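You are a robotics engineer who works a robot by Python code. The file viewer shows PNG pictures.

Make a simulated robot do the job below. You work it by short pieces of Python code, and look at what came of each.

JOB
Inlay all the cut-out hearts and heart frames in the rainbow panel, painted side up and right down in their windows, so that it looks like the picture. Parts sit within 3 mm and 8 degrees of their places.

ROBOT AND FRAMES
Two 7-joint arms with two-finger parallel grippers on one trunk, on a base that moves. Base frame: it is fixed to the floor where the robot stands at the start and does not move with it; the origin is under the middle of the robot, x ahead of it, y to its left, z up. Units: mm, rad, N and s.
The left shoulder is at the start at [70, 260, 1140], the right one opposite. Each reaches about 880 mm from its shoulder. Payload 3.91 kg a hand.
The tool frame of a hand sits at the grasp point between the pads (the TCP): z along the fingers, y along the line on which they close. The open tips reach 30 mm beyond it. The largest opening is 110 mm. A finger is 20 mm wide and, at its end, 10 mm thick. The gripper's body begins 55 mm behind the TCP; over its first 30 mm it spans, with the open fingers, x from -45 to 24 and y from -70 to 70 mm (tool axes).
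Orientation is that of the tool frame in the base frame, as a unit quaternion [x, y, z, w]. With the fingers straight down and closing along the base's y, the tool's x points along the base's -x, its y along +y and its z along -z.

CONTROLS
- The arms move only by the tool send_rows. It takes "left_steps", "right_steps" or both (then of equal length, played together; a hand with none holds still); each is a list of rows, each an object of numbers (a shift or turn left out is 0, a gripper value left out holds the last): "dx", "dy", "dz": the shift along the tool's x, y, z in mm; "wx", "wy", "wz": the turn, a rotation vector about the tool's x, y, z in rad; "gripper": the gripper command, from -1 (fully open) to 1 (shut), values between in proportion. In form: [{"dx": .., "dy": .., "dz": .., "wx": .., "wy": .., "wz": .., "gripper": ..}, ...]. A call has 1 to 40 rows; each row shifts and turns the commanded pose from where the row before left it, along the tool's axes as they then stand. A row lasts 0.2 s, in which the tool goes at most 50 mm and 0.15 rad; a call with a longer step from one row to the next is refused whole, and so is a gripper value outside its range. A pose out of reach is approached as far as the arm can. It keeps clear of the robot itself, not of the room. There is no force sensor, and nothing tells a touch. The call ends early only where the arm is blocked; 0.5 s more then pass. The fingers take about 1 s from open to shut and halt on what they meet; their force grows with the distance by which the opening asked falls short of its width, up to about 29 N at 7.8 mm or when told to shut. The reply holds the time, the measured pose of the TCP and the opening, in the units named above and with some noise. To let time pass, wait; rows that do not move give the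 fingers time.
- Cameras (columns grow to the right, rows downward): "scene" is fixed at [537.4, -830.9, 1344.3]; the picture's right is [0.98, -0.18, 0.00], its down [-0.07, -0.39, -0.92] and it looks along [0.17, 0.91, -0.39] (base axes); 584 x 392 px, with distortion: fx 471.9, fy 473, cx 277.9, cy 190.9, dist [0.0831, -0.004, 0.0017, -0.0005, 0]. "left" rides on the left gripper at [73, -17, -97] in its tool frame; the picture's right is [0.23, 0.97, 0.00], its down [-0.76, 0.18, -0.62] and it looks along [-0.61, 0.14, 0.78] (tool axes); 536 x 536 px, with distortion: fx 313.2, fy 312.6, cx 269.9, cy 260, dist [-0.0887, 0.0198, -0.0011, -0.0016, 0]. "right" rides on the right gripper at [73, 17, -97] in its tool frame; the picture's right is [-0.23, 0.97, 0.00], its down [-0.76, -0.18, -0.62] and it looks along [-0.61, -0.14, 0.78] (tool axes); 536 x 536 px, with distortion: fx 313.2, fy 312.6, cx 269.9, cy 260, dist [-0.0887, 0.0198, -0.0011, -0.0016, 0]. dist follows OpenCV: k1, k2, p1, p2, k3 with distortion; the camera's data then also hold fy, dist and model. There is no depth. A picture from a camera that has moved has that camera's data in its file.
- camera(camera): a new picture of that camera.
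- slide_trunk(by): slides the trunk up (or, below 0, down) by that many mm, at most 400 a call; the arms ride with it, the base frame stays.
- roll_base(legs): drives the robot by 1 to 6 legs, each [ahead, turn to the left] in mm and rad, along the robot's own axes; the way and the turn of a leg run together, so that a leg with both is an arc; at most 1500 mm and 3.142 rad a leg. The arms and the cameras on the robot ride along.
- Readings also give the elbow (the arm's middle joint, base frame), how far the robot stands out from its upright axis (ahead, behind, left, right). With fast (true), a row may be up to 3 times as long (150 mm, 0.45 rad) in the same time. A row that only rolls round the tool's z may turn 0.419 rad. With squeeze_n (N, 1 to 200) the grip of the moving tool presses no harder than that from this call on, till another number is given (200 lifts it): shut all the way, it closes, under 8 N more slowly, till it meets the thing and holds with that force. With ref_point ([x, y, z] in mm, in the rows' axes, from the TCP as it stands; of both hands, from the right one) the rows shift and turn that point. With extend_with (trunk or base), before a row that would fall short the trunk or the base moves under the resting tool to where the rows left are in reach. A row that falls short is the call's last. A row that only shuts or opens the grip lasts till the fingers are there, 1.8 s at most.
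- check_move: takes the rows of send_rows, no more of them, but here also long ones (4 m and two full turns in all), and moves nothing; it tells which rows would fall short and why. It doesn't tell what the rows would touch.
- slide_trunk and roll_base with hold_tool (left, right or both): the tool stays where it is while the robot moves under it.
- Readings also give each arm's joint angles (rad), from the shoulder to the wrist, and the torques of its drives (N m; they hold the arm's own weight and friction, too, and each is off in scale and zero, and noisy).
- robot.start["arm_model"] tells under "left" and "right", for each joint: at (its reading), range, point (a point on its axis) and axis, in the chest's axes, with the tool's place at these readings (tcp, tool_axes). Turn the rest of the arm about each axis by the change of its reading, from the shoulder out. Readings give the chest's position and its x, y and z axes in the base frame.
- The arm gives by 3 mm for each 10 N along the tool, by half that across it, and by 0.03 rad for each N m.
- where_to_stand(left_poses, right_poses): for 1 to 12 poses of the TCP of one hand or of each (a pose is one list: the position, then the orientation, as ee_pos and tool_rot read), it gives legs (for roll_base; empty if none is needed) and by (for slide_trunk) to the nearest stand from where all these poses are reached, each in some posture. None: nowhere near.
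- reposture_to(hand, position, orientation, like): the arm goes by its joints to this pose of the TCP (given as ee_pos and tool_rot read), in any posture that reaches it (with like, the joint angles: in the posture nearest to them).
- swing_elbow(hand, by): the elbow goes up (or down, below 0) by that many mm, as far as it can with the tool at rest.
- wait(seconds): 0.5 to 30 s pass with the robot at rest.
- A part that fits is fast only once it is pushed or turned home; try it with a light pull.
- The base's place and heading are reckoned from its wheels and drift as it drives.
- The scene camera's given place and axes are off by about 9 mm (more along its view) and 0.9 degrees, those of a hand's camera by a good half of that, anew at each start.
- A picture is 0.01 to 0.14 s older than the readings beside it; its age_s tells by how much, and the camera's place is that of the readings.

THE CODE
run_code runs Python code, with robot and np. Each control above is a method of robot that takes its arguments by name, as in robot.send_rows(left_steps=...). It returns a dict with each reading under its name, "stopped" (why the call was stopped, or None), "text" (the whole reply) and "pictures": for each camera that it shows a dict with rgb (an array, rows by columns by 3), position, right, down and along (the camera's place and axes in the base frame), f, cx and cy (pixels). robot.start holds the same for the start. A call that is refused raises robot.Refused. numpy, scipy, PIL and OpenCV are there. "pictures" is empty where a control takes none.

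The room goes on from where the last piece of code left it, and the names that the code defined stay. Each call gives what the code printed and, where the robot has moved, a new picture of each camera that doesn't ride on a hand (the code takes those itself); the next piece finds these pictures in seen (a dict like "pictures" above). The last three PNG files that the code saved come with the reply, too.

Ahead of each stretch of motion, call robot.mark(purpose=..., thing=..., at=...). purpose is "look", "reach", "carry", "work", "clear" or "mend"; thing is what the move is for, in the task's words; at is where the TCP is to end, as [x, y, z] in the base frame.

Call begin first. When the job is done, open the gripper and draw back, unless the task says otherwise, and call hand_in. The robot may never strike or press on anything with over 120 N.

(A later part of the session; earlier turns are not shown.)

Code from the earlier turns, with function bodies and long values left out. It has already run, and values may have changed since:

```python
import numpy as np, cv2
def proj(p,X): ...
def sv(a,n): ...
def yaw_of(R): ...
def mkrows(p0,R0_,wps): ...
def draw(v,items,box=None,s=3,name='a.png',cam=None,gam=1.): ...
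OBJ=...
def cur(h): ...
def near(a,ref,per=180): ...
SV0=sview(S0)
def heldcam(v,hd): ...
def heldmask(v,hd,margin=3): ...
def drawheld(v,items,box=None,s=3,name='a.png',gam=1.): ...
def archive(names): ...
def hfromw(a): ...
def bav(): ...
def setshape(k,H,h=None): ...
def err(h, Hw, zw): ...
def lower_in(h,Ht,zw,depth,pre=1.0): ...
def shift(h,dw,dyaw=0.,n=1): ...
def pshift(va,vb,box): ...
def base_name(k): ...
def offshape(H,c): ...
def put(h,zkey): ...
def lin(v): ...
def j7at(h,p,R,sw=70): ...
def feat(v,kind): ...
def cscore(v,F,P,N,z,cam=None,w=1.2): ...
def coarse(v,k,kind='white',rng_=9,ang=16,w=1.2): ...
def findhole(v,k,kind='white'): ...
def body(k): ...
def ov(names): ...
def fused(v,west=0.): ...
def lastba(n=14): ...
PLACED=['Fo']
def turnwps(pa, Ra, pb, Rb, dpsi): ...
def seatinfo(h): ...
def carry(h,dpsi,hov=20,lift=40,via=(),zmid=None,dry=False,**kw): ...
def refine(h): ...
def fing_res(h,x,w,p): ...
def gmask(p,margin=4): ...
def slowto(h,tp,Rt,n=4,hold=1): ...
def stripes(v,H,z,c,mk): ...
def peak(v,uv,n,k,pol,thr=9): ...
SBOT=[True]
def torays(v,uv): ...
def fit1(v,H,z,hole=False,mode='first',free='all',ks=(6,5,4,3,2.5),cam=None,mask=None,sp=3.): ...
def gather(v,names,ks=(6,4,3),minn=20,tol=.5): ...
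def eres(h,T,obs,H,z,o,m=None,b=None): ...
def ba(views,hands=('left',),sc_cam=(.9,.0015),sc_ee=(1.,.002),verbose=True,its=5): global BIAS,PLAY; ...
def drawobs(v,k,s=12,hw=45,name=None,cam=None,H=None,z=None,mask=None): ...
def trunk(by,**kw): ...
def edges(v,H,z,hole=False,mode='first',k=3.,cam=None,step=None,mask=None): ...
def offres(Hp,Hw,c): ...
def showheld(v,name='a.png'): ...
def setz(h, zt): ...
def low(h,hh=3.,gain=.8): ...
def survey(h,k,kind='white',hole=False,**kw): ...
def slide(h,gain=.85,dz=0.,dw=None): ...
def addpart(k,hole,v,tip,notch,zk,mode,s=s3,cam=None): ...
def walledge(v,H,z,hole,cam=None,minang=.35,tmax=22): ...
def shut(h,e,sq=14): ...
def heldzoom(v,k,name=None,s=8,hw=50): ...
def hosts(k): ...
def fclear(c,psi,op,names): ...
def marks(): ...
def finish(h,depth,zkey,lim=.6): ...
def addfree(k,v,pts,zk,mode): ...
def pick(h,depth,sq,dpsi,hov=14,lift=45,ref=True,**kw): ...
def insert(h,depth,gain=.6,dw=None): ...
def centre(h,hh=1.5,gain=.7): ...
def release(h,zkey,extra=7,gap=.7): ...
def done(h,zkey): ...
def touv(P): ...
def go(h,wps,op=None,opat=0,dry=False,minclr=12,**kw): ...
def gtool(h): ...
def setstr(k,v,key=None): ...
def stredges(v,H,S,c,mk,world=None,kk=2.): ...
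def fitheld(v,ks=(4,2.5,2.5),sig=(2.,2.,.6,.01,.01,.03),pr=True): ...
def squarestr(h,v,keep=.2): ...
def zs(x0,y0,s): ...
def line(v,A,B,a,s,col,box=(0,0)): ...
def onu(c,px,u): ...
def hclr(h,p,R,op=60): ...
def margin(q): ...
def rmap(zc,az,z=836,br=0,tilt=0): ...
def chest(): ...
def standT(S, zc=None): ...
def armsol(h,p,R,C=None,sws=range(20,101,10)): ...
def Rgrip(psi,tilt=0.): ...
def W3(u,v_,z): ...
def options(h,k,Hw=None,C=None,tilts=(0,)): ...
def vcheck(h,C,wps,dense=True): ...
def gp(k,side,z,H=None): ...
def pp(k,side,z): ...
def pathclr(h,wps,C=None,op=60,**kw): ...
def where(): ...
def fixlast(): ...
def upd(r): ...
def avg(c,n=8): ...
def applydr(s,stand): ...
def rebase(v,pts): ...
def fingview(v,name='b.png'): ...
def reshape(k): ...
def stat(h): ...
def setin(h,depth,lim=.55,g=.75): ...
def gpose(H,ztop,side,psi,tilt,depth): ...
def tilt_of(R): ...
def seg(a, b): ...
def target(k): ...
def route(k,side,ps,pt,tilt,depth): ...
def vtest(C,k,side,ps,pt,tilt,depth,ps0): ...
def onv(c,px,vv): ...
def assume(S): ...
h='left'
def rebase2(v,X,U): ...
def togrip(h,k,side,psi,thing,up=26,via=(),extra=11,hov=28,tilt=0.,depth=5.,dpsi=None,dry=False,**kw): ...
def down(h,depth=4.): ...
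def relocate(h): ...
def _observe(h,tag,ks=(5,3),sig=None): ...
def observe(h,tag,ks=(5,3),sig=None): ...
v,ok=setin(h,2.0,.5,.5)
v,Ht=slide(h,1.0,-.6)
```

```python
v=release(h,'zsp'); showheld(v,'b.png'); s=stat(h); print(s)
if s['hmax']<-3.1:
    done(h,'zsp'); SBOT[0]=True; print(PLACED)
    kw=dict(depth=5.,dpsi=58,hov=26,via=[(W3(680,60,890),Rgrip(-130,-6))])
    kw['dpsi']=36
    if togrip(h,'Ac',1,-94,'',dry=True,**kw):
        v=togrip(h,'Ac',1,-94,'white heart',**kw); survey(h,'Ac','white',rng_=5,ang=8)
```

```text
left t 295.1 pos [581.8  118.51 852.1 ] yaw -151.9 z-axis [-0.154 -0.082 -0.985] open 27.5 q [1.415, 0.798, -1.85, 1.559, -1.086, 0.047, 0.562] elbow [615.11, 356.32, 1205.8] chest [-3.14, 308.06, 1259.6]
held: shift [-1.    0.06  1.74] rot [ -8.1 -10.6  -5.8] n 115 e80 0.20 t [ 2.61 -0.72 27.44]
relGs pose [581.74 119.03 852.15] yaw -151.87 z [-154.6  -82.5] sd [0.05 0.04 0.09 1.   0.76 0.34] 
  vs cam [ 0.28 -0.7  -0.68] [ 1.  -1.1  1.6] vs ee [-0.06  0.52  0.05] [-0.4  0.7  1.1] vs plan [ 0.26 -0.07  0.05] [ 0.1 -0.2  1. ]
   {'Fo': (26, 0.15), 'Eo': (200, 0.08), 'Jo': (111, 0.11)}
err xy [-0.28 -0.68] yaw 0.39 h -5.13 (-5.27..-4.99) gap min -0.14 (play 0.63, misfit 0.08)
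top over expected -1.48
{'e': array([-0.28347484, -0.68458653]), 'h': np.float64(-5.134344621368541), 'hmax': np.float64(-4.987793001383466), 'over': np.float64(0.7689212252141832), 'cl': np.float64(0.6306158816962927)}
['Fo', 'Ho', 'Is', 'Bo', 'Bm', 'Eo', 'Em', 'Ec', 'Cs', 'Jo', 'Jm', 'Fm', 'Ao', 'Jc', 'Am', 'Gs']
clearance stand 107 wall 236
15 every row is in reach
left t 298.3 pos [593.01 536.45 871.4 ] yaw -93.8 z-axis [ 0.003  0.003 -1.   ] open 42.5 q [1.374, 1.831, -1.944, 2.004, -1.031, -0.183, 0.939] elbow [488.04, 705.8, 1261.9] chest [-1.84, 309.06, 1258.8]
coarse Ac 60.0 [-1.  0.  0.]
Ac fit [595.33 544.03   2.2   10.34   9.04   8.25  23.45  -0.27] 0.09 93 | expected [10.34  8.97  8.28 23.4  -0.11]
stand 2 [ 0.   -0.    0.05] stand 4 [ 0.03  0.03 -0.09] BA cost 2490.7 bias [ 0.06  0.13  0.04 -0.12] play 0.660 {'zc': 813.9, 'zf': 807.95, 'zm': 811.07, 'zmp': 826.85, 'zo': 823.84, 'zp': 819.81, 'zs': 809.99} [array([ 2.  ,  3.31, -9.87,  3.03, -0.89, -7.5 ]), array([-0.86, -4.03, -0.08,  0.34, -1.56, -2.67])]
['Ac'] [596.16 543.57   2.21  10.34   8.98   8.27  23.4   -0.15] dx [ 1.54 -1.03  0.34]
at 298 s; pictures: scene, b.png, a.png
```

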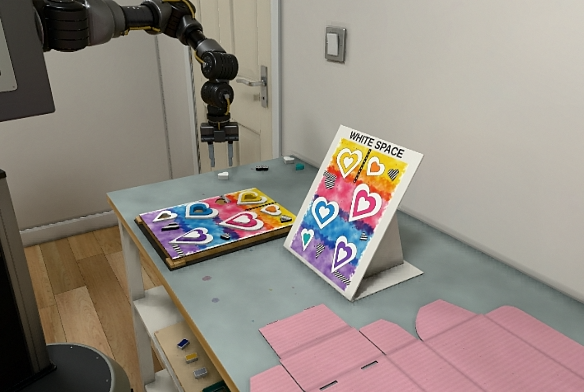

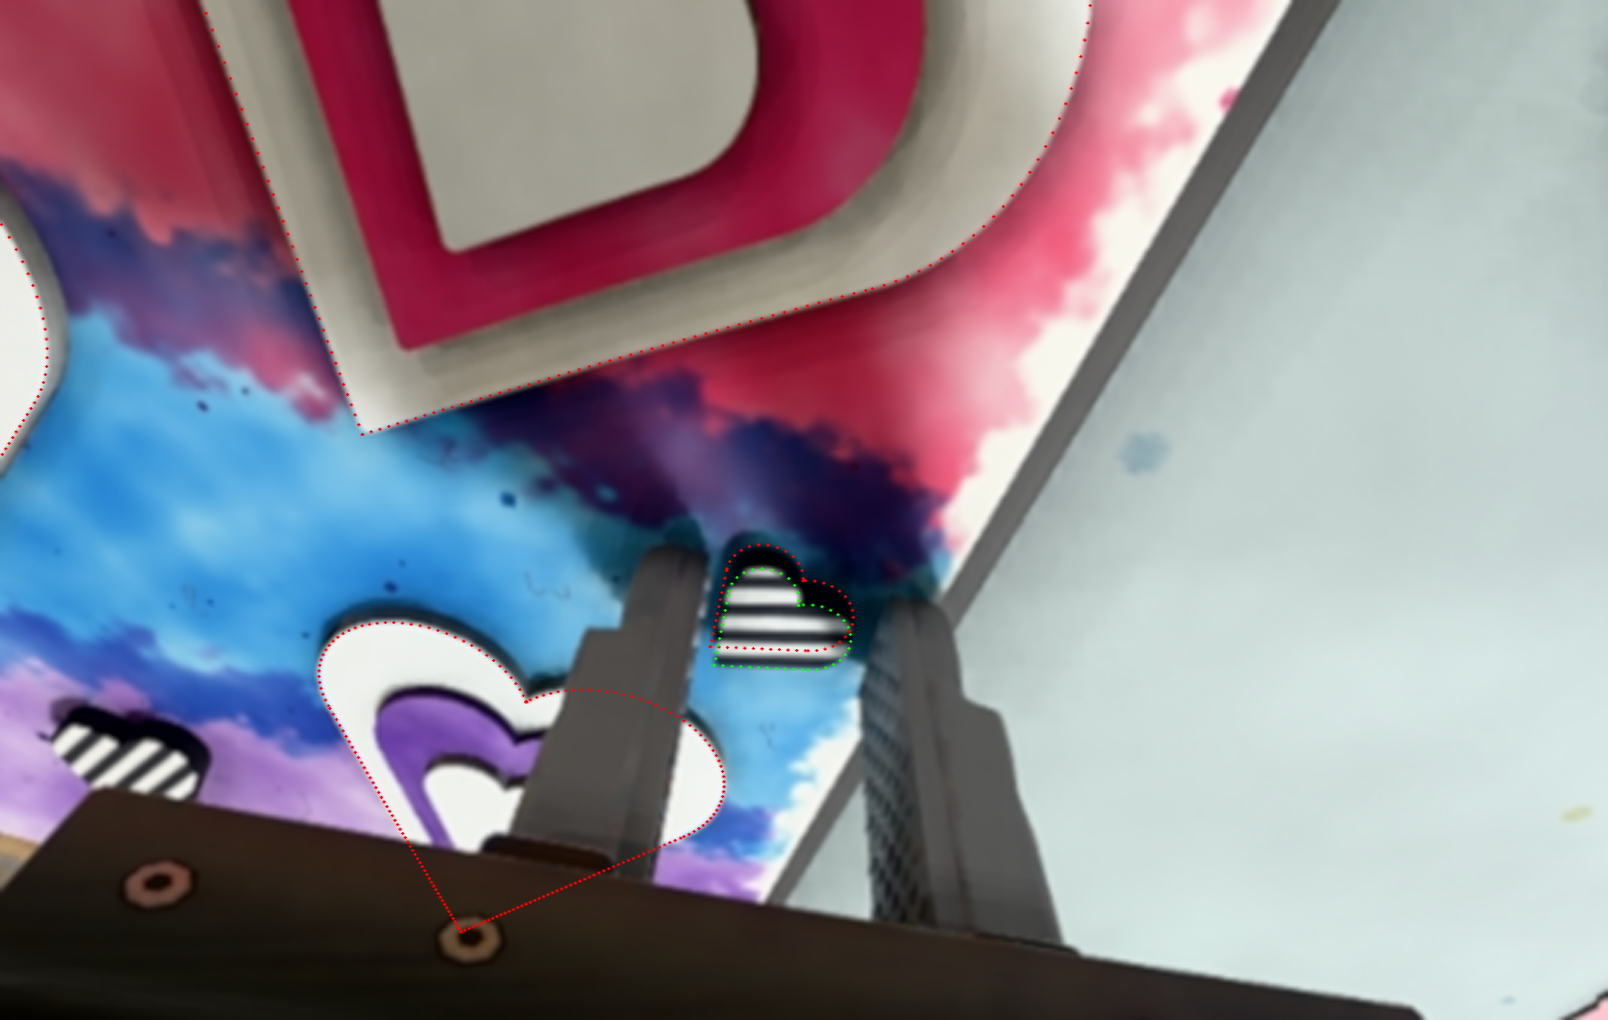

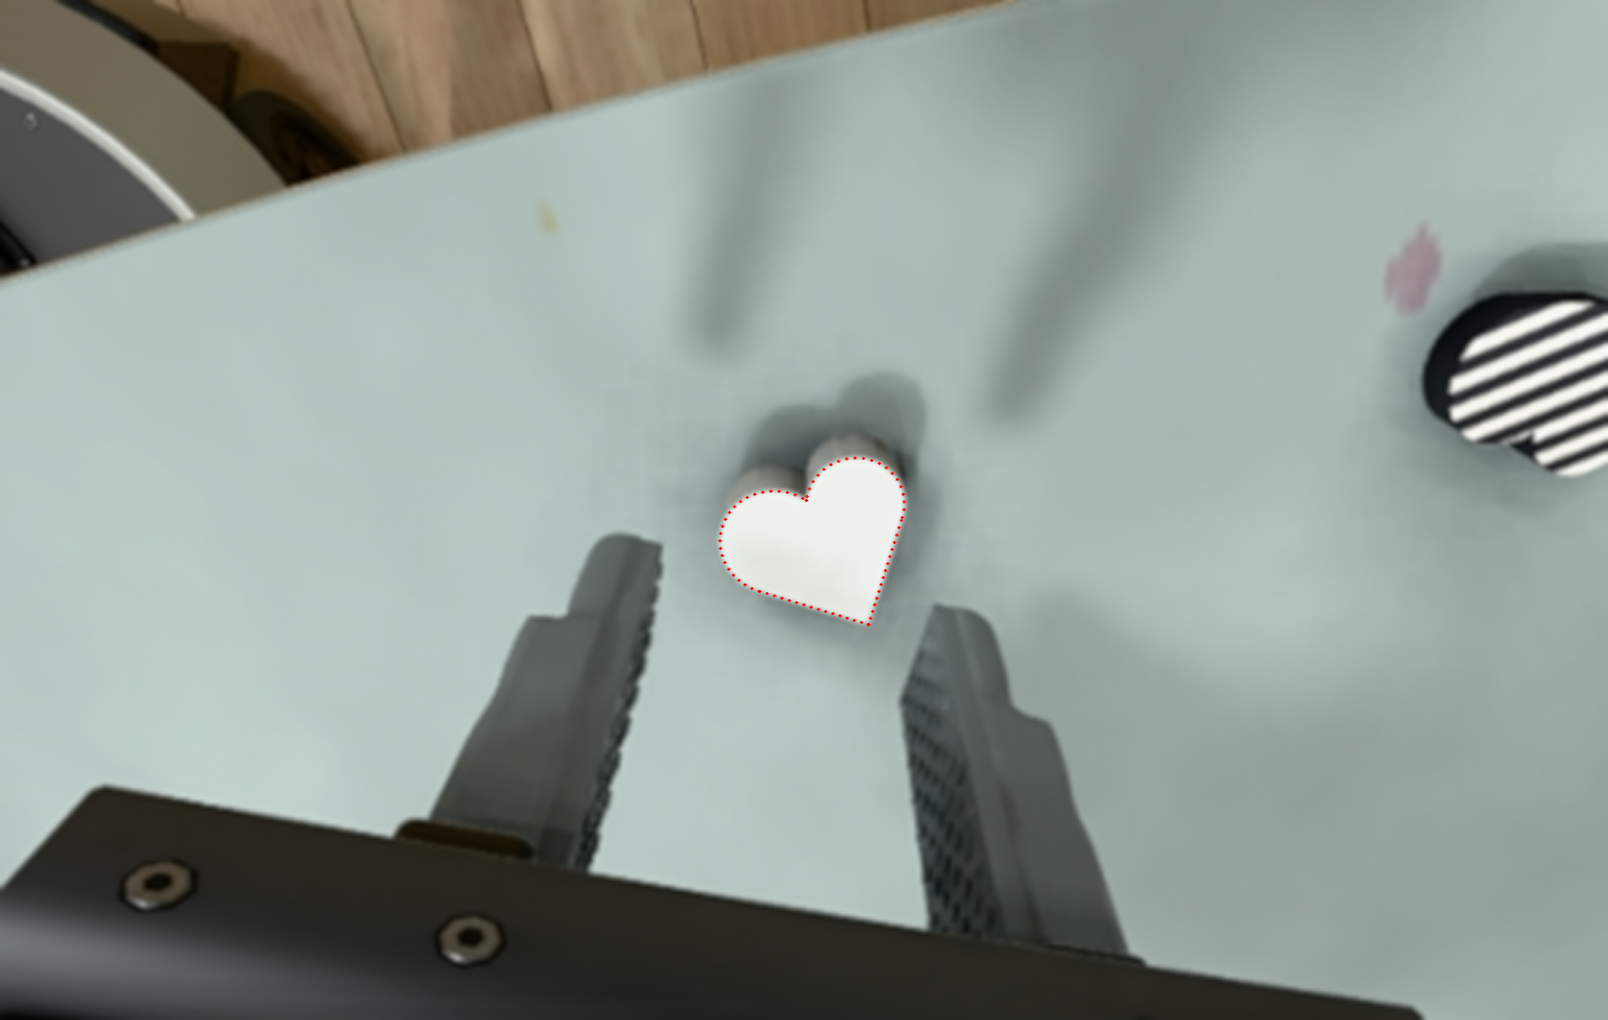

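```python
v,ok=pick(h,5.2,12,-91,hov=13,lift=48,ref=False); print(ok,stat(h),gtool(h))
```

```text
left t 299.8 pos [595.95 539.39 838.1 ] yaw -93.8 z-axis [-0.002 -0.004 -1.   ] open 42.5 q [1.335, 1.772, -2.054, 1.925, -0.871, -0.182, 0.899] elbow [504.86, 692.49, 1255.9] chest [-2.1, 309.24, 1258.8]
atAc pose [595.79 540.42 838.01] yaw -93.78 z [-1.4 -5.3] sd [0.71 0.71 0.22 1.62 1.63 1.66] 
  vs cam [ 0.16 -1.03  1.77] [ 0.9 -0.5 -0.1] vs ee [-0.16  1.03 -0.09] [-1.1 -0.2  0.2] vs plan [ 0.66  2.15 -0.69] [-5.3  1.4  0.9]
   {'Ac': (111, 0.12)}
grasp in tool [-1.36 -0.97 24.11] yaw -0.1
left t 300.9 pos [595.95 539.99 836.3 ] yaw -93.7 z-axis [-0.002 -0.004 -1.   ] open 31.3 q [1.333, 1.77, -2.056, 1.925, -0.867, -0.182, 0.899] elbow [502.84, 695.68, 1254.6] chest [-2.1, 309.24, 1258.8]
held: shift [-0.16  0.83 -0.63] rot [-0.1 -1.2 -8. ] n 95 e80 0.10 t [ 3.97  0.57 23.47]
width 31.91
gripAc pose [596.2  540.32 836.67] yaw -93.70 z [-0.8 -6.4] sd [0.71 0.71 0.71 1.66 1.66 1.66] 
  vs cam [-0.25 -0.33 -0.37] [ 1.   0.3 -0. ] vs ee [0.25 0.33 0.37] [-2.2 -0.8  0.1] vs plan [ 0.42 -0.1  -1.34] [-1.1 -0.6  1.3]
   {}
top in tool by landmarks 22.75 (0 points)
left t 304.6 pos [653.16 322.87 878.2 ] yaw 175.1 z-axis [-0.004  0.008 -1.   ] open 31.3 q [1.368, 1.267, -1.749, 1.78, -1.227, -0.133, -0.271] elbow [602.68, 531.81, 1228.7] chest [-1.0, 309.34, 1261.0]
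held: shift [-0.04  0.13 -0.  ] rot [-0.1  0.5  0.5] n 75 e80 0.35 t [ 4.03  0.68 23.28]
overAc pose [652.55 322.2  876.84] yaw 175.13 z [-4.9  8.7] sd [0.06 0.04 0.1  0.71 0.82 0.32] 
  vs cam [ 0.64 -0.41  0.01] [ 1.   0.7 -2.1] vs ee [-0.61 -0.67 -1.36] [ 0.5  1.2 -0.2] vs plan [-1.11 -0.2  -0.31] [ 7.3  0.8 -3.6]
   {'Bo': (150, 0.12), 'Eo': (190, 0.1), 'Ao': (142, 0.16), 'Am_in': (36, 0.17)}
err xy [-1.19 -0.07] yaw -0.24 h 12.69 (12.57..12.81) gap min -0.55 (play 0.65, misfit 0.02)
True {'e': array([-1.18786249, -0.0742136 ]), 'h': np.float64(12.687159070665075), 'hmax': np.float64(12.81020120945027), 'over': np.float64(1.1997327331292047), 'cl': np.float64(0.6517665135007025)} (array([-1.33,  0.04, 23.31]), np.float64(-0.36013330907233865))
at 305 s; pictures: scene, a.png
```

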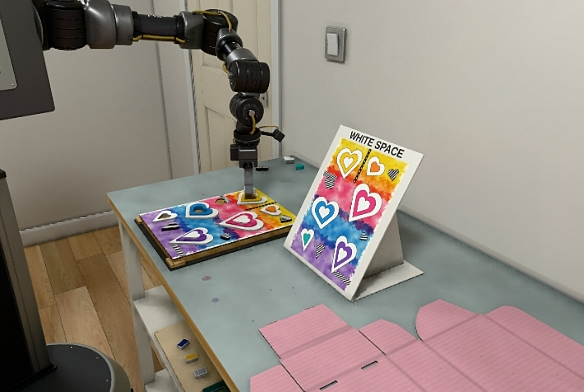

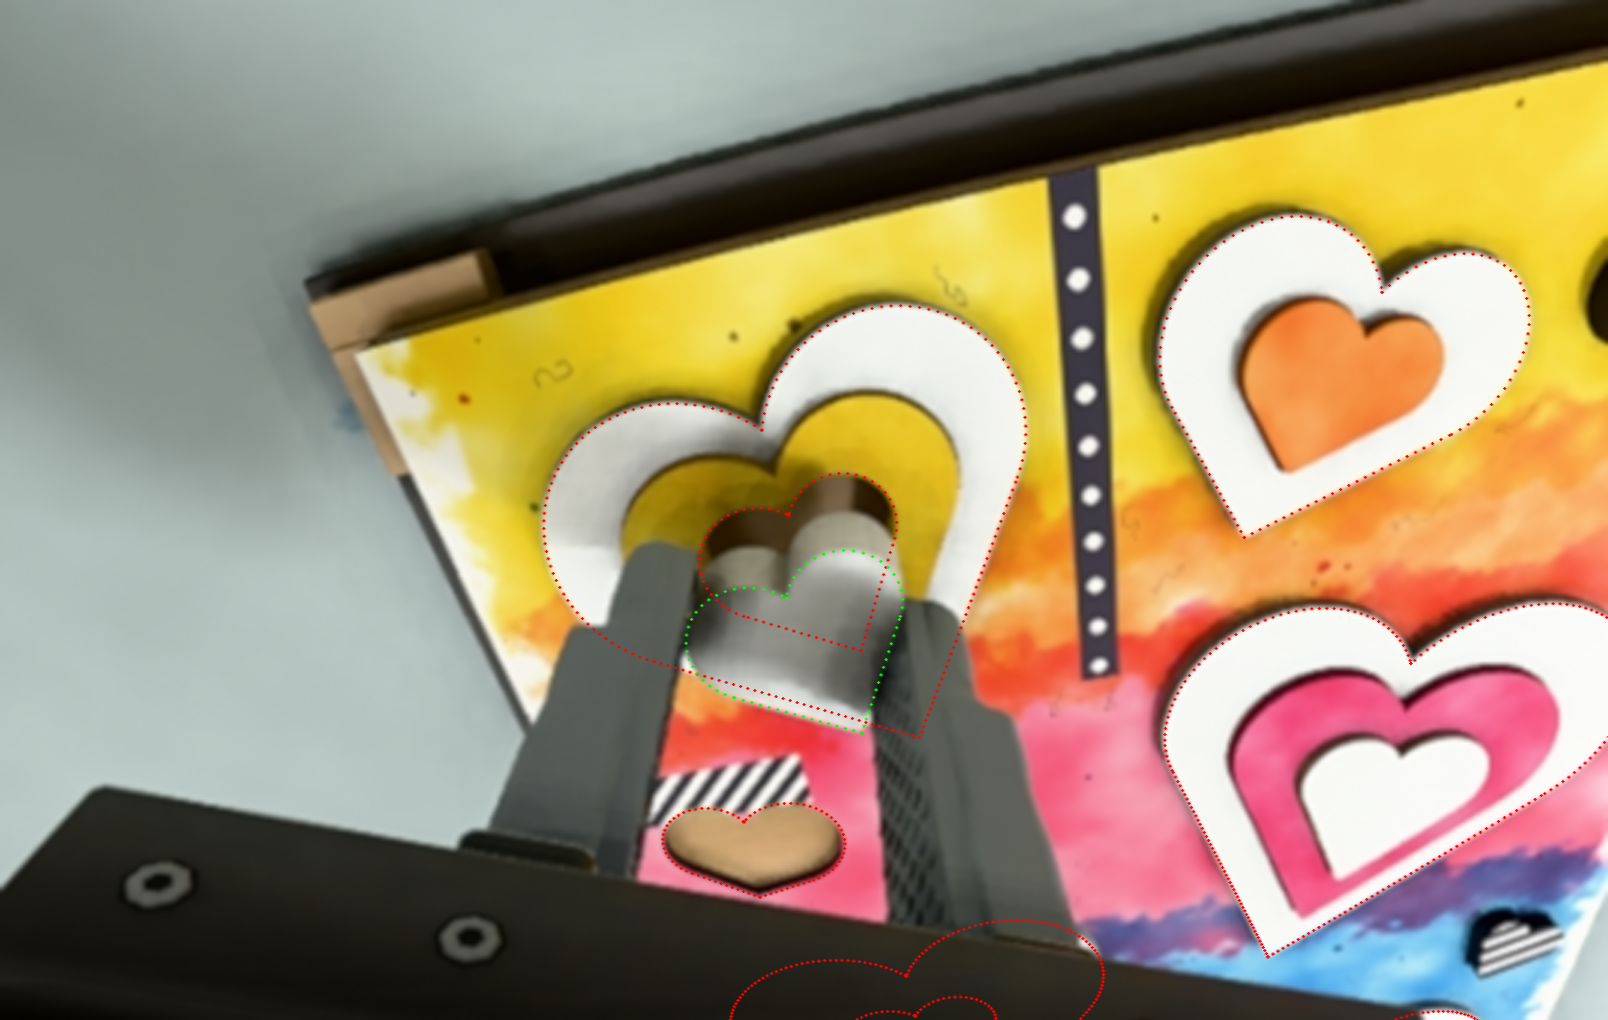

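```python
v,ok=setin(h,2.4,.55,.55); print(ok,stat(h),gtool(h)); showheld(v)
```

```text
held: shift [ 0.    0.06 -0.  ] rot [-0.   0.1  0.2] n 43 e80 0.41 t [ 4.03  0.74 23.28]
lowAc pose [654.79 322.05 866.45] yaw 175.11 z [-5.9 -0.8] sd [0.05 0.04 0.07 0.56 0.75 0.34] 
  vs cam [ 0.04  0.13 -0.42] [ 1.1  1.2 -0.9] vs ee [-0.07  0.07 -0.05] [ 1.  -0.2 -2.5] vs plan [ 1.6  -0.33 -0.7 ] [-5.5  1.2 -2.5]
   {'Bo': (157, 0.11), 'Eo': (169, 0.09), 'Ao': (181, 0.13)}
err xy [ 1.02 -0.64] yaw -0.26 h 2.30 (2.26..2.35) gap min -0.54 (play 0.65, misfit 0.02)
held: shift [-0.01  0.02 -0.  ] rot [-0.   0.1  0.1] n 42 e80 0.32 t [ 4.03  0.77 23.28]
cenAc pose [653.62 321.99 866.03] yaw 175.13 z [-5.7 -1.1] sd [0.05 0.04 0.07 0.56 0.74 0.33] 
  vs cam [1.14 0.37 0.11] [-0.2  0.2 -0.4] vs ee [-0.24  1.22  0.23] [ 0.6 -0.4 -2.3] vs plan [-0.46 -0.51  0.28] [-0.3 -0.2  0.2]
   {'Bo': (158, 0.11), 'Eo': (171, 0.1), 'Ao': (182, 0.13)}
err xy [-0.15 -0.74] yaw -0.25 h 1.88 (1.84..1.94) gap min -0.13 (play 0.65, misfit 0.02)
held: shift [0.01 0.01 0.  ] rot [-0.   0.   0.1] n 41 e80 0.26 t [ 4.04  0.78 23.28]
cenAc pose [653.35 322.06 865.69] yaw 175.13 z [-6.  -0.9] sd [0.05 0.04 0.07 0.56 0.74 0.33] 
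  vs cam [1.08 0.33 0.17] [-0.1  0.4 -0.4] vs ee [-0.21  1.19  0.19] [ 0.8 -0.1 -2.3] vs plan [-0.38 -0.44 -0.06] [0.2 0.3 0. ]
   {'Bo': (158, 0.11), 'Eo': (171, 0.11), 'Ao': (183, 0.12)}
err xy [-0.42 -0.67] yaw -0.26 h 1.54 (1.50..1.60) gap min -0.09 (play 0.65, misfit 0.02)
held: shift [ 0.06 -0.02  0.01] rot [-1.1  6.  -0.1] n 48 e80 0.39 t [ 4.1   0.76 23.29]
inAc pose [652.61 322.1  862.85] yaw 175.21 z [-4.2 -1.1] sd [0.07 0.05 0.08 0.56 0.81 0.56] 
  vs cam [ 1.17 -0.29  0.06] [ 0.1 -0.9 -1.6] vs ee [-1.05  0.93 -0.75] [ 0.8  0.1 -0.8] vs plan [-0.95 -0.3   1.1 ] [-0.1 -1.8  1.5]
   {'Bo': (161, 0.09), 'Eo': (164, 0.1), 'Am': (86, 0.5), 'Ao': (188, 0.11), 'Ao_in': (87, 0.63)}
Am refit rejected [ 0.517  0.169 -0.063]
Ao refit rejected [-0.124  0.077  0.001]
err xy [-0.95 -0.64] yaw -0.17 h -1.30 (-1.44..-1.17) gap min -0.20 (play 0.65, misfit 0.02)
True {'e': array([-0.94849447, -0.64356491]), 'h': np.float64(-1.297586388115974), 'hmax': np.float64(-1.1677792028277736), 'over': np.float64(1.1455442661850888), 'cl': np.float64(0.6517665135007025)} (array([-1.26,  0.11, 23.35]), np.float64(-0.3405730021131461))
at 309 s; pictures: scene, a.png
```

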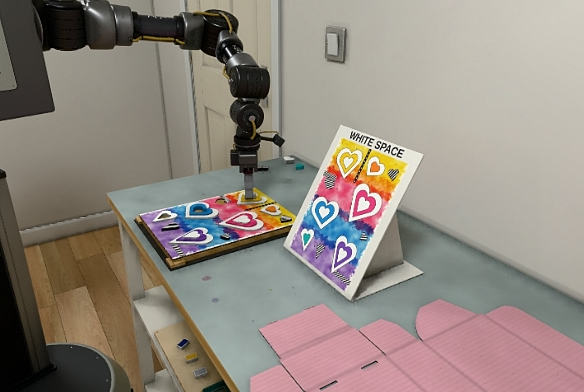

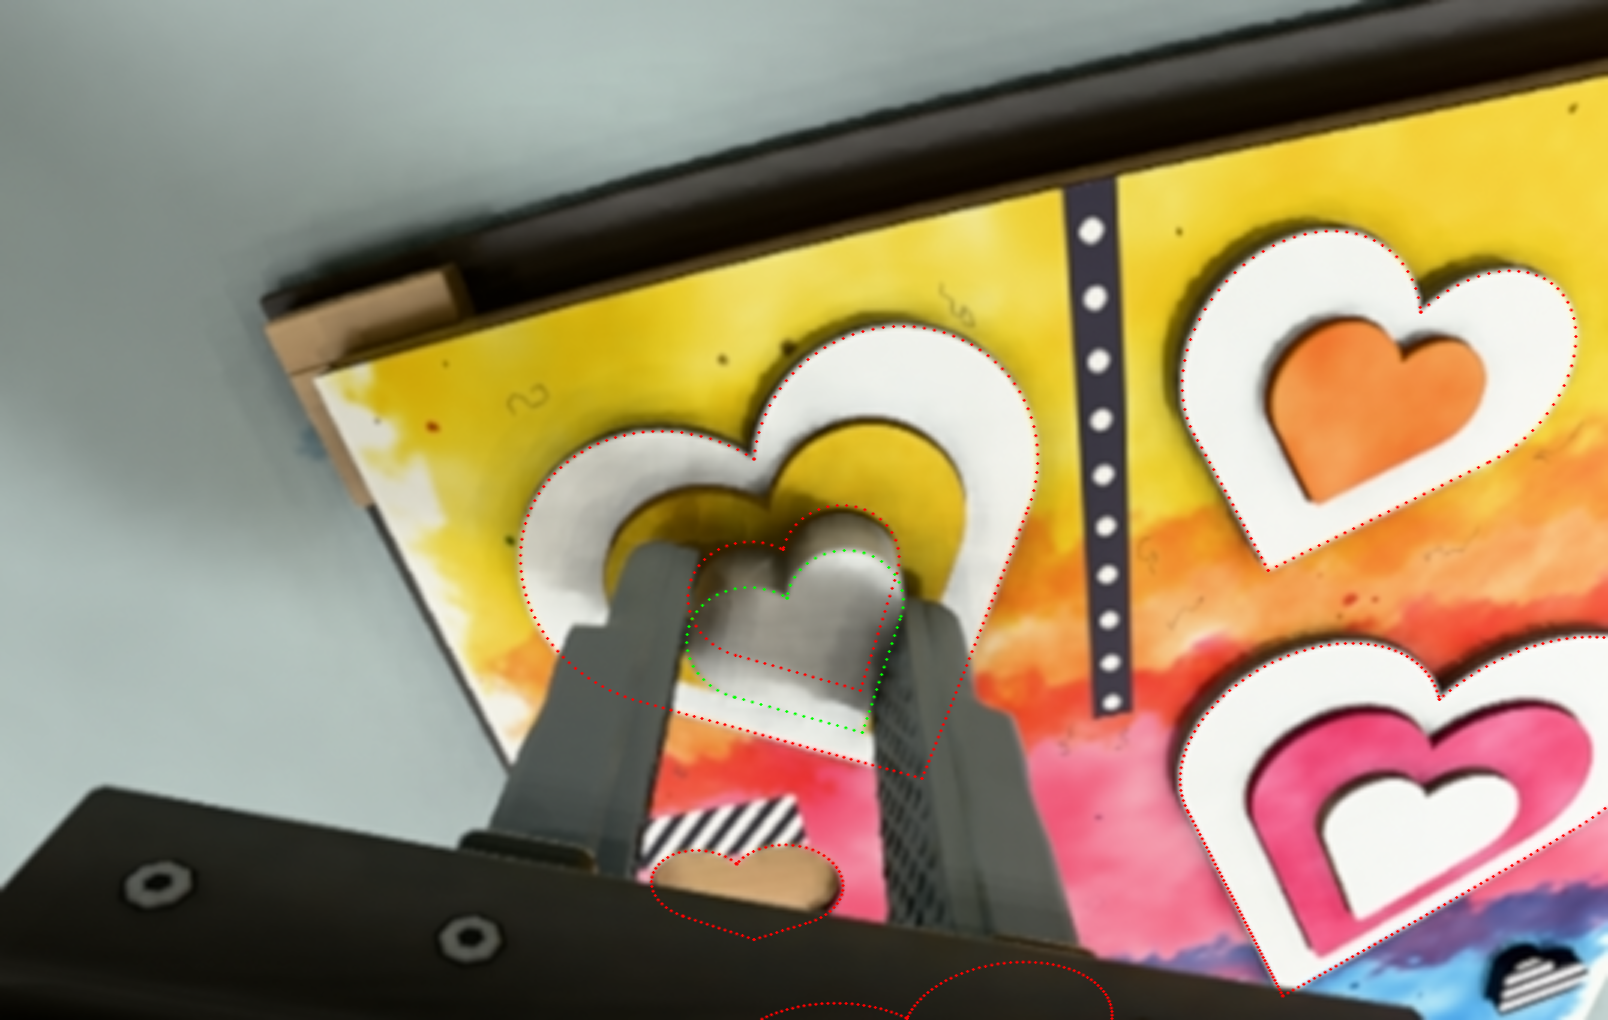

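```python
v,Ht=slide(h,.85,-.8); print(stat(h)); showheld(v)
```

```text
held: shift [-0.    0.03 -0.03] rot [-4.  -6.  -0.1] n 95 e80 0.15 t [ 4.1   0.79 23.26]
slideAc pose [653.8  322.96 860.53] yaw 175.15 z [-5.2 -1.1] sd [0.07 0.05 0.08 0.57 0.81 0.57] 
  vs cam [ 0.03 -0.63 -0.59] [-0.2 -0.3  0.8] vs ee [-1.76 -0.02  0.23] [ 0.7 -0.9 -1.9] vs plan [ 0.38  0.31 -1.53] [ 0.   1.  -1.1]
   {'Bo': (161, 0.09), 'Eo': (156, 0.11), 'Am': (75, 0.64), 'Ao': (189, 0.11), 'Ao_in': (79, 1.0)}
Am refit rejected [ 0.703  0.385 -0.071]
Ao refit rejected [-0.082  0.089  0.001]
err xy [0.11 0.13] yaw -0.23 h -3.59 (-3.72..-3.47) gap min 0.45 (play 0.65, misfit 0.02)
{'e': array([0.10903252, 0.13344204]), 'h': np.float64(-3.5940183259734795), 'hmax': np.float64(-3.470282582724394), 'over': np.float64(0.20073317464504004), 'cl': np.float64(0.6517665135007025)}
at 310 s; pictures: scene, a.png
```

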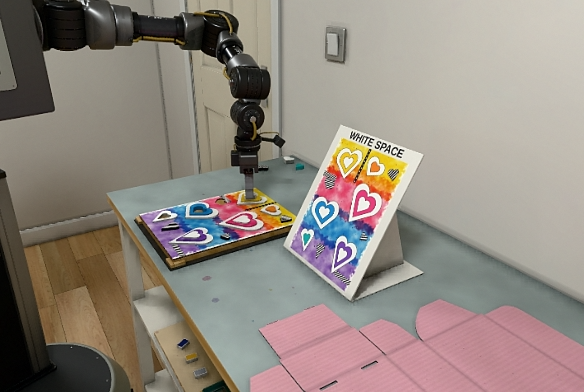

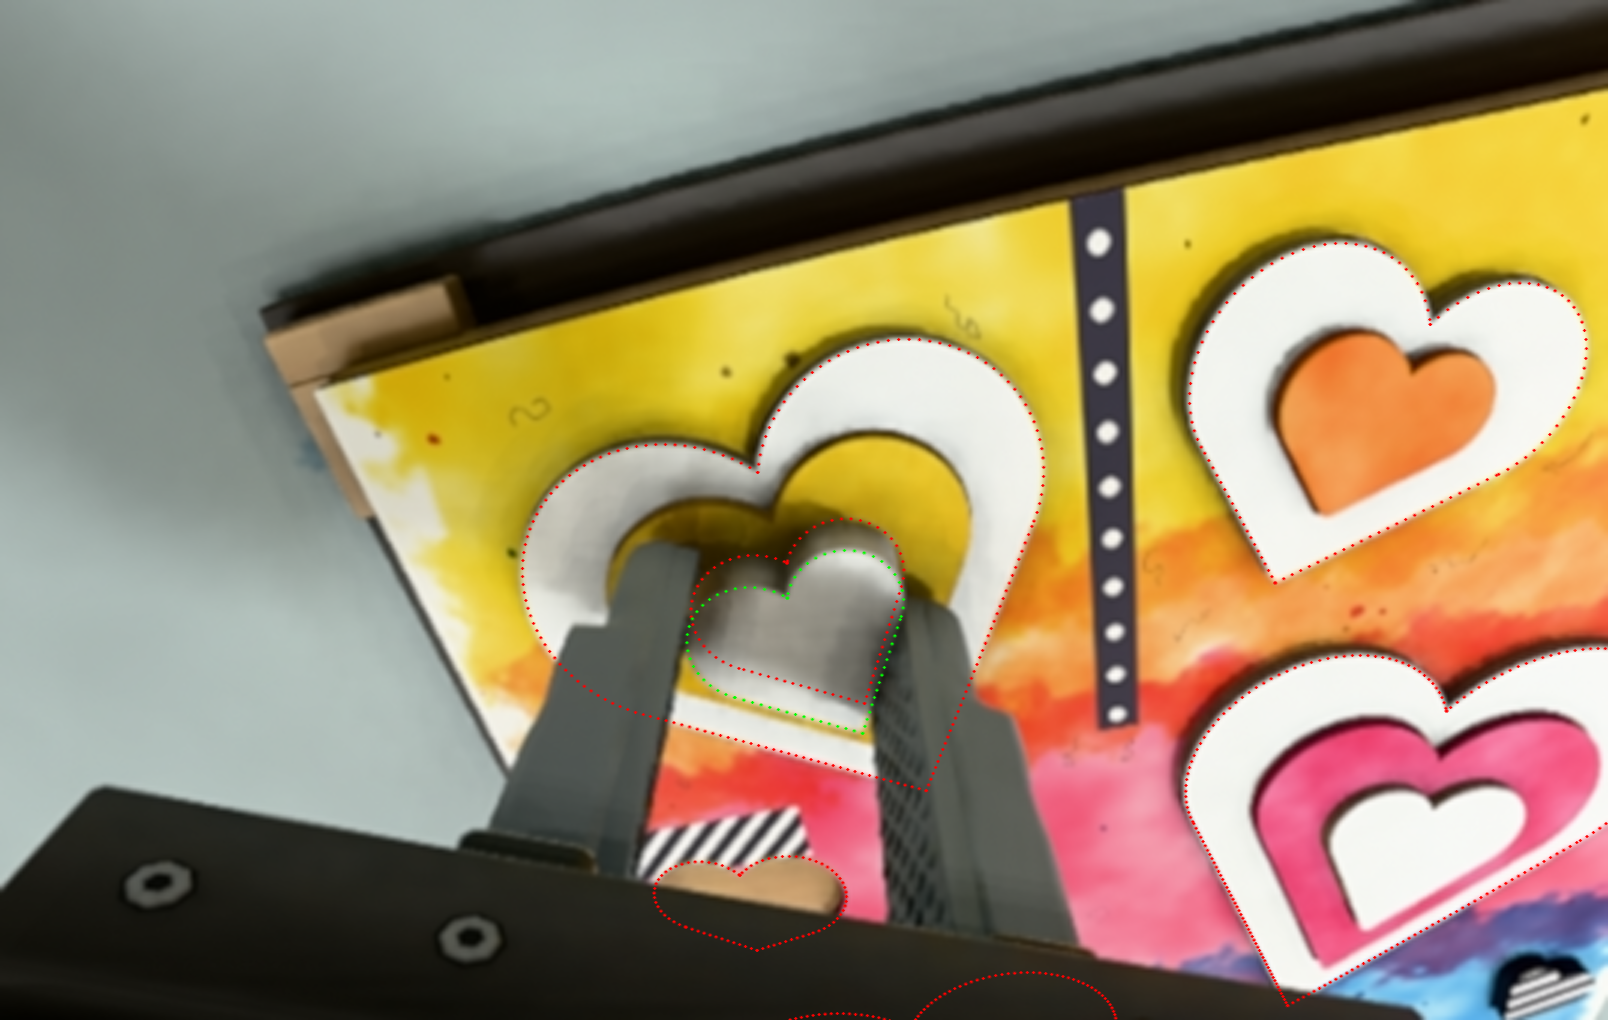

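```python
v=release(h,'zcp'); showheld(v,'b.png'); s=stat(h); print(s)
if s['hmax']<-9.8:
    done(h,'zcp'); print(PLACED)
    for tl in(28,31):
        kw=dict(tilt=tl,depth=10.,dpsi=2,hov=22,minclr=8,via=[(W3(900,230,885),Rgrip(177,tl-2))])
        togrip(h,'Fc',1,178,'',dry=True,**kw)
        a,b=route('Fc',1,178,169,tl,10.); p0,R0_=cur(h)
        w=[(p0+[0,0,26],R0_)]+kw['via']+[(a[0]+[0,0,40],a[1]),(a[0],a[1]),(a[0]+[0,0,45],a[1]),(b[0]+[0,0,30],b[1]),(b[0],b[1]),(b[0]-[0,0,3],b[1])]
        print(robot.check_move(left_steps=mkrows(p0,R0_,w))['text'],touv(a[0]).round(),[(x[0],x[1].round(2).tolist()) for x in armsol(h,b[0],b[1])][:3])
```

```text
left t 311.3 pos [654.06 322.17 856.5 ] yaw 175.3 z-axis [-0.006 -0.002 -1.   ] open 38.2 q [1.368, 1.255, -1.82, 1.751, -1.145, -0.133, -0.29] elbow [604.19, 526.61, 1223.9] chest [-3.3, 308.54, 1259.2]
held: shift [-0.61  0.08  1.06] rot [  4.3 -13.2   5.2] n 151 e80 0.15 t [ 3.52  0.86 28.78]
relAc pose [653.29 322.42 857.06] yaw 175.17 z [-4.5 -1.3] sd [0.07 0.05 0.07 0.54 0.84 0.58] 
  vs cam [ 0.37 -0.51  0.63] [ 0.9  0.4 -0.5] vs ee [-0.77  0.25  0.56] [ 0.5 -1.5 -1.4] vs plan [-0.51 -0.54 -0.56] [-0.2 -0.6  0.5]
   {'Bo': (154, 0.1), 'Eo': (149, 0.1), 'Am': (110, 0.18), 'Ao': (188, 0.1)}
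Am moved [ 0.111 -0.142 -0.003]
Ao moved [-0.125  0.077  0.   ]
err xy [-1.26 -0.13] yaw -0.31 h -12.58 (-12.79..-12.35) gap min -0.63 (play 0.65, misfit 0.02)
top over expected -1.61
{'e': array([-1.2620487 , -0.13002513]), 'h': np.float64(-12.57827886470966), 'hmax': np.float64(-12.34916358715327), 'over': np.float64(1.2803077725744756), 'cl': np.float64(0.6517665135005553)}
['Fo', 'Ho', 'Is', 'Bo', 'Bm', 'Eo', 'Em', 'Ec', 'Cs', 'Jo', 'Jm', 'Fm', 'Ao', 'Jc', 'Am', 'Gs', 'Ac']
clearance stand 183 wall 13
13 every row is in reach
every row is in reach [[988. 313. 835.]] [(40, [0.98, 0.97, -2.25, 2.38, 1.39, -1.69, -1.97]), (50, [0.79, 1.02, -1.96, 2.38, 1.23, -1.7, -1.99]), (60, [0.57, 1.05, -1.65, 2.38, 1.08, -1.71, -2.01])]
clearance stand 183 wall 20
13 every row is in reach
left hand would fall short: row 6, 7, 8 (row 6: joint 3, 5 at its end (1 is at the shoulder); short by 48.0 mm and 0.017 rad; another posture of the arm reaches the last pose; with extend_with the robot looks for a place from which the rows are in reach) [[986. 313. 835.]] [(30, [1.12, 0.91, -2.48, 2.39, 1.14, -1.66, -1.58]), (40, [0.99, 1.0, -2.23, 2.39, 1.12, -1.67, -1.73]), (50, [0.78, 1.05, -1.93, 2.39, 0.97, -1.68, -1.75])]
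at 311 s; pictures: scene, b.png
```

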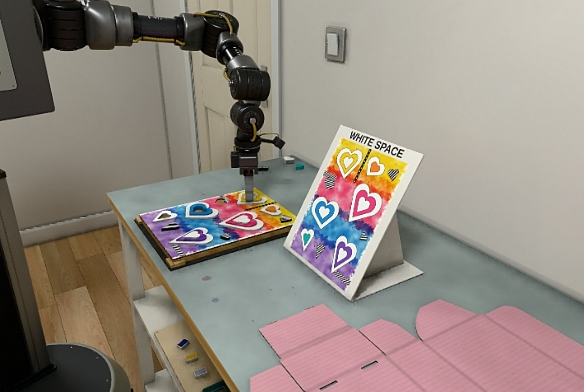

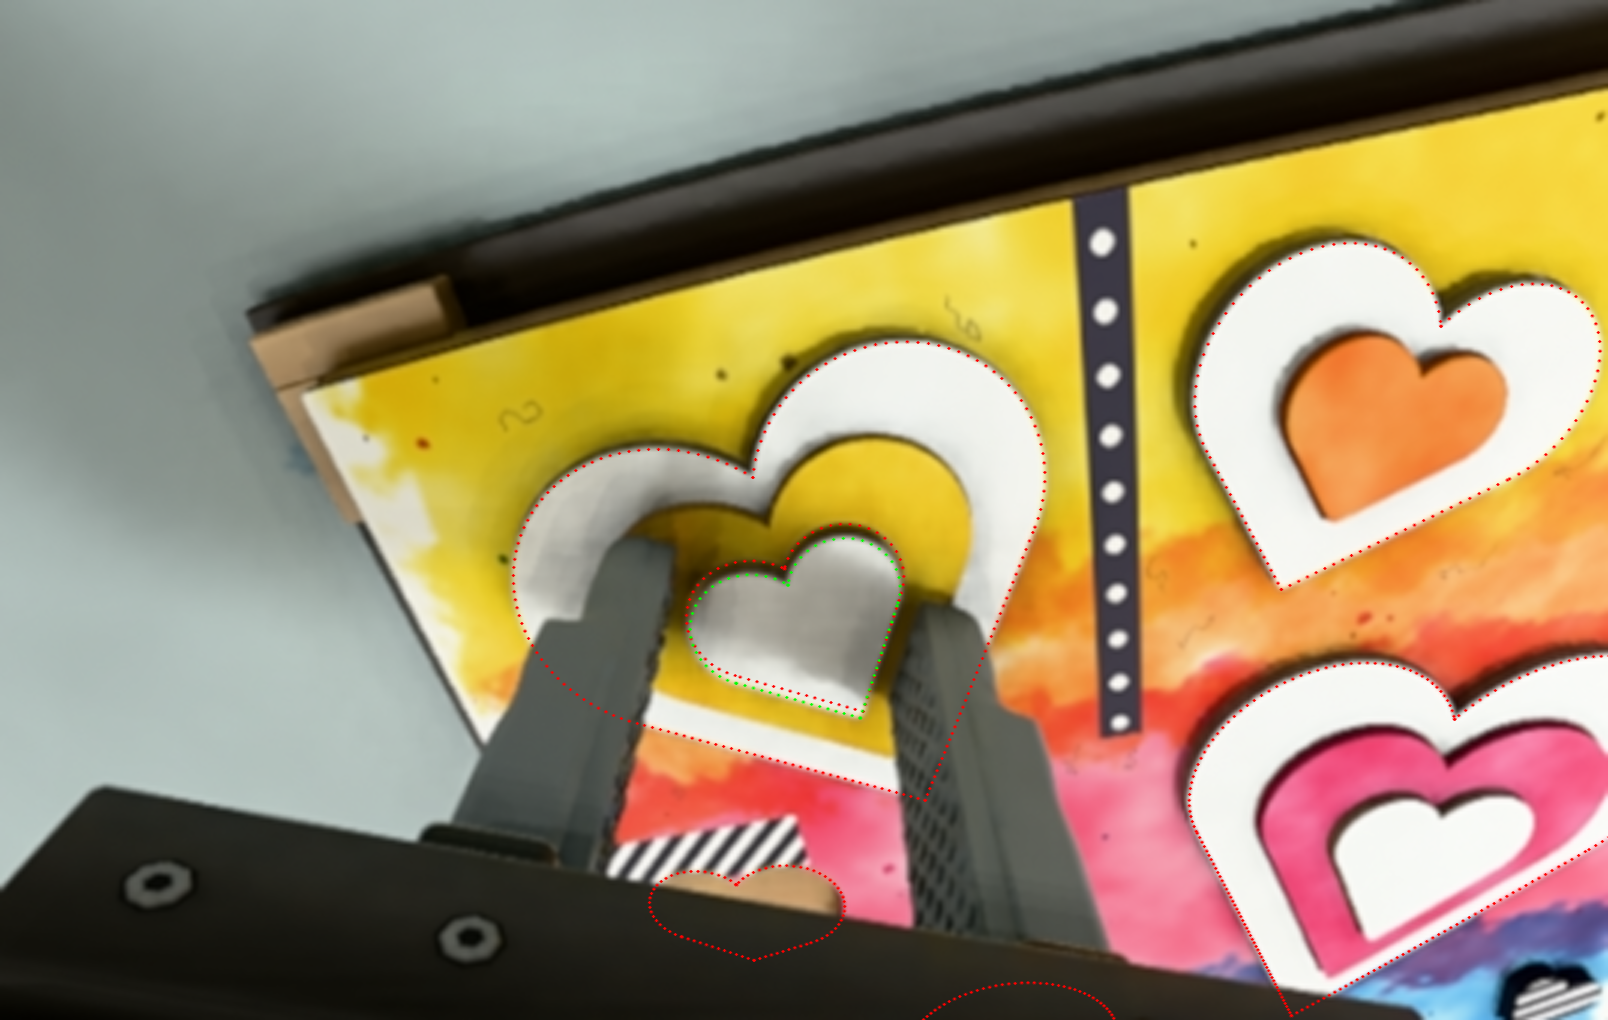

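```python
ch,Cm=chest(); print(ch)
def fulltest(dz,k,side,ps,pt,tl,dep,via=()):
    a,b=route(k,side,ps,pt,tl,dep); p0,R0_=cur(h); p0=p0+[0,0,dz]; up=np.array([0,0,45.])
    w=[(p0+[0,0,10],R0_)]+seg((p0,near(yaw_of(R0_),ps,360),0),(a[0]+up,a[2],tl))+[(a[0],a[1]),(a[0]+up,a[1])]+list(via)+seg((a[0]+up,a[2],tl),(b[0]+[0,0,28],b[2],tl))+[(b[0]+[0,0,10],b[1]),(b[0]-[0,0,4],b[1])]
    print(dz,k,tl,np.round(hclr(h,a[0],a[1],a[3][2]+11)),vcheck(h,(ch+[0,0,dz],Cm),w)[:110])
for dz in(0,25,50):
    for tl in(26,29,32): fulltest(dz,'Fc',1,178,169,tl,10)
    for tl in(22,26): fulltest(dz,'Hm',0,249,251,tl,8)
    fulltest(dz,'Ds',0,141,252,0,5)
```

```text
[  -3.3   308.54 1259.2 ]
0 Fc 26 [462.   8.] every row is in reach
0 Fc 29 [463.  16.] every row is in reach
0 Fc 32 [464.  23.] left hand would fall short: row 5, 6, 7 (row 5: joint 3, 5 at its end (1 is at the shoulder); short by 61.0 mm
0 Hm 22 [286.  14.] every row is in reach
0 Hm 26 [268.  18.] every row is in reach
0 Ds 0 [414.  89.] every row is in reach
25 Fc 26 [462.   8.] every row is in reach
25 Fc 29 [463.  16.] every row is in reach
25 Fc 32 [464.  23.] left hand would fall short: row 5, 6, 7 (row 5: joint 3, 5 at its end (1 is at the shoulder); short by 48.0 mm
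25 Hm 22 [286.  14.] every row is in reach
25 Hm 26 [268.  18.] every row is in reach
25 Ds 0 [414.  89.] every row is in reach
50 Fc 26 [462.   8.] every row is in reach
50 Fc 29 [463.  16.] every row is in reach
50 Fc 32 [464.  23.] left hand would fall short: row 5 (row 5: joint 3, 5 at its end (1 is at the shoulder); short by 24.0 mm and 0
50 Hm 22 [286.  14.] every row is in reach
50 Hm 26 [268.  18.] every row is in reach
50 Ds 0 [414.  89.] every row is in reach
at 311 s; pictures: scene
```

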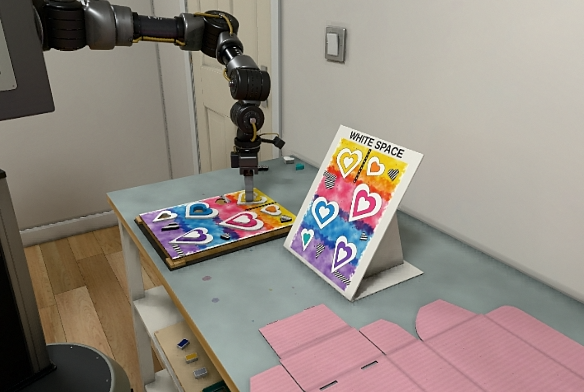

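```python
ps_=avg('scene',10); sc_=SV0['cam']; p,R=cur(h); vv=dict(ps_,cam=sc_); box=(222,105,302,205)
a=draw(vv,[],box=box,s=11,name=None,gam=.6)
for x in range(-60,141,20):
    for z in range(-180,41,20):
        q=(proj(sc_,[p+R@[x,-17,z]])[0]-box[:2]+.5)*11-.5; cv2.circle(a,(int(q[0]),int(q[1])),3,(255,0,0) if (x and z) else (0,200,0),-1)
        if z==40: cv2.putText(a,str(x),(int(q[0])-10,int(q[1])+20),0,.5,(255,0,0))
        if x==140: cv2.putText(a,str(z),(int(q[0])+5,int(q[1])),0,.5,(255,0,0))
sv(a,'a.png')
```

```text
at 311 s; pictures: a.png
```

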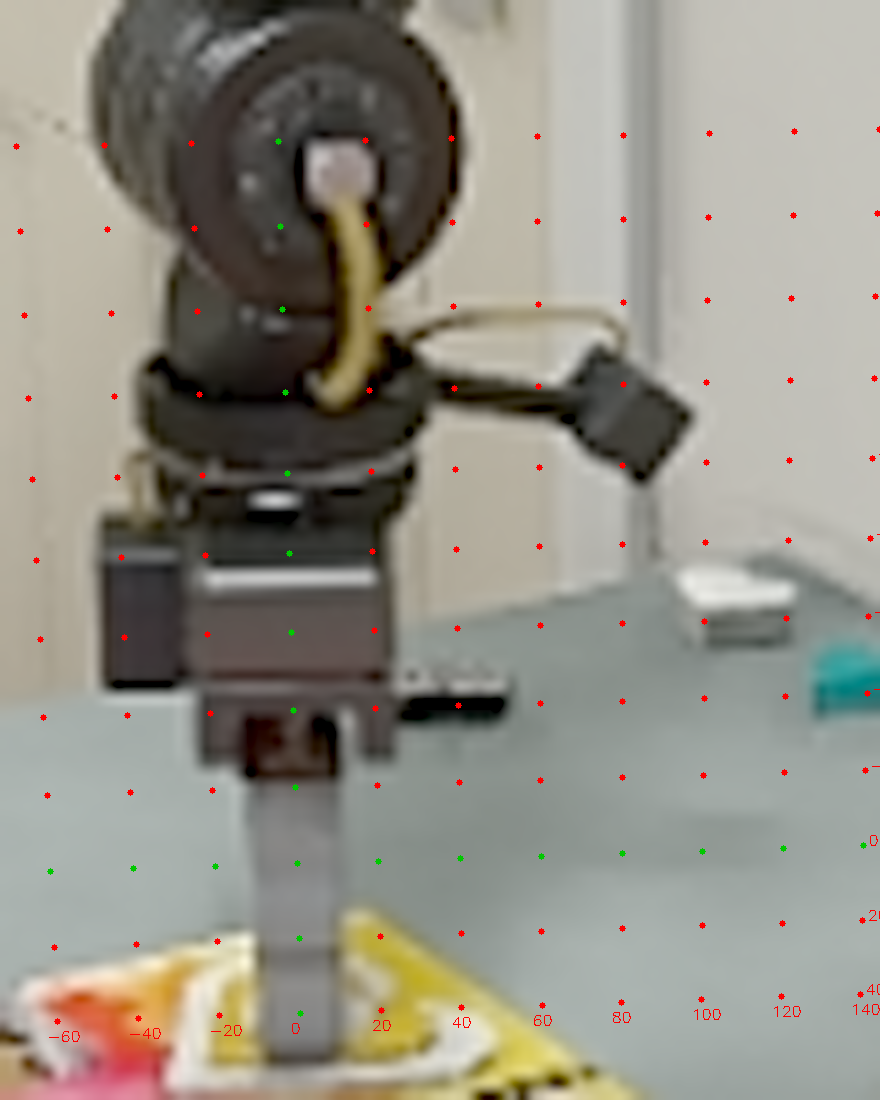

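```python
import inspect
h='left'
print(cur(h)); print(OBJ['Fc'],OBJ['Ds'],OBJ['Hm'])
for T in (25,26,27):
    try: print(T,togrip(h,'Fc',1,178,'white heart',tilt=T,depth=10.,dpsi=2,hov=22,minclr=3,via=[(W3(900,230,885),Rgrip(177,T-2))],dry=True))
    except Exception as ex: print(T,'EX',ex)
```

```text
(array([653.28515413, 322.4174782 , 857.05596479]), array([[ 0.99644521, -0.08412084, -0.00454118],
       [-0.08412741, -0.99645419, -0.00127435],
       [-0.00441788,  0.00165186, -0.99998888]]))
{'H': array([823.90428539, 647.8334477 ,   0.70770936,  11.75880227,  10.62669588,   9.53374615,  22.33327658,  -3.642668  ]), 'z': 'zc', 'hole': False, 'mode': 'white'} {'H': array([724.55      , 591.45      ,  -1.79      ,  10.30982104,  12.12178033,   9.65045965,  17.07771108,  -1.70781632]), 'z': 'zs', 'hole': False, 'mode': 'stripe'} {'H': array([849.90292922, 586.12456895,   0.63665399,   7.09125377,   7.99463307,   6.45504438,  26.43943791,  -3.37182461]), 'z': 'zm', 'hole': False, 'mode': 'first'}
clearance stand 183 wall 6
13 every row is in reach
25 True
clearance stand 183 wall 8
13 every row is in reach
26 True
clearance stand 183 wall 11
13 every row is in reach
27 True
at 311 s; pictures: scene
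```

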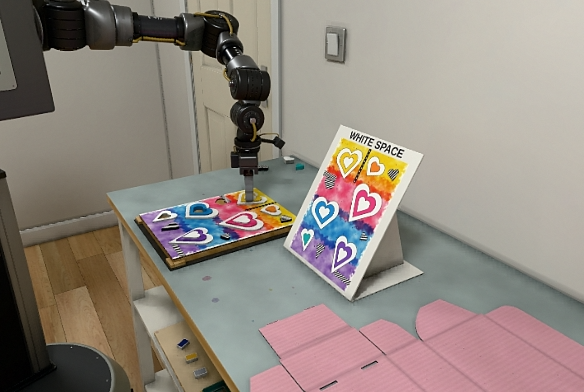

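```python
v=togrip(h,'Fc',1,178,'white heart',tilt=26,depth=10.,dpsi=2,hov=22,minclr=5,via=[(W3(900,230,885),Rgrip(177,24))])
survey(h,'Fc','white',hole=False,rng_=5,ang=8)
```

```text
clearance stand 182 wall 8
left t 314.3 pos [807.9  648.58 869.2 ] yaw 178.1 z-axis [ 0.438 -0.01  -0.899] open 47.3 q [1.203, 1.751, -1.97, 1.339, -0.443, -0.017, -1.011] elbow [510.18, 686.01, 1253.0] chest [-2.6, 308.74, 1251.3]
coarse Fc 60.0 [ 0.09  0.83 -0.07]
Fc fit [823.89 648.47   0.71  11.74  10.65   9.52  22.2   -3.75] 0.09 98 | expected [11.76 10.63  9.53 22.33 -3.64]
stand 2 [ 0.   -0.01  0.03] stand 4 [ 0.03 -0.01 -0.1 ] BA cost 2618.0 bias [ 0.06  0.14  0.04 -0.12] play 0.665 {'zc': 813.84, 'zf': 807.92, 'zm': 811.09, 'zmp': 826.82, 'zo': 823.81, 'zp': 819.77, 'zs': 809.96} [array([ 2.01,  3.31, -9.89,  3.06, -0.89, -7.51]), array([-0.86, -4.03, -0.09,  0.32, -1.56, -2.63])]
['Fc', 'Hm'] [824.   648.     0.71  11.73  10.61   9.55  22.32  -3.62] dx [ 0.3  -0.92 -0.23]
at 314 s; pictures: scene, a.png
```

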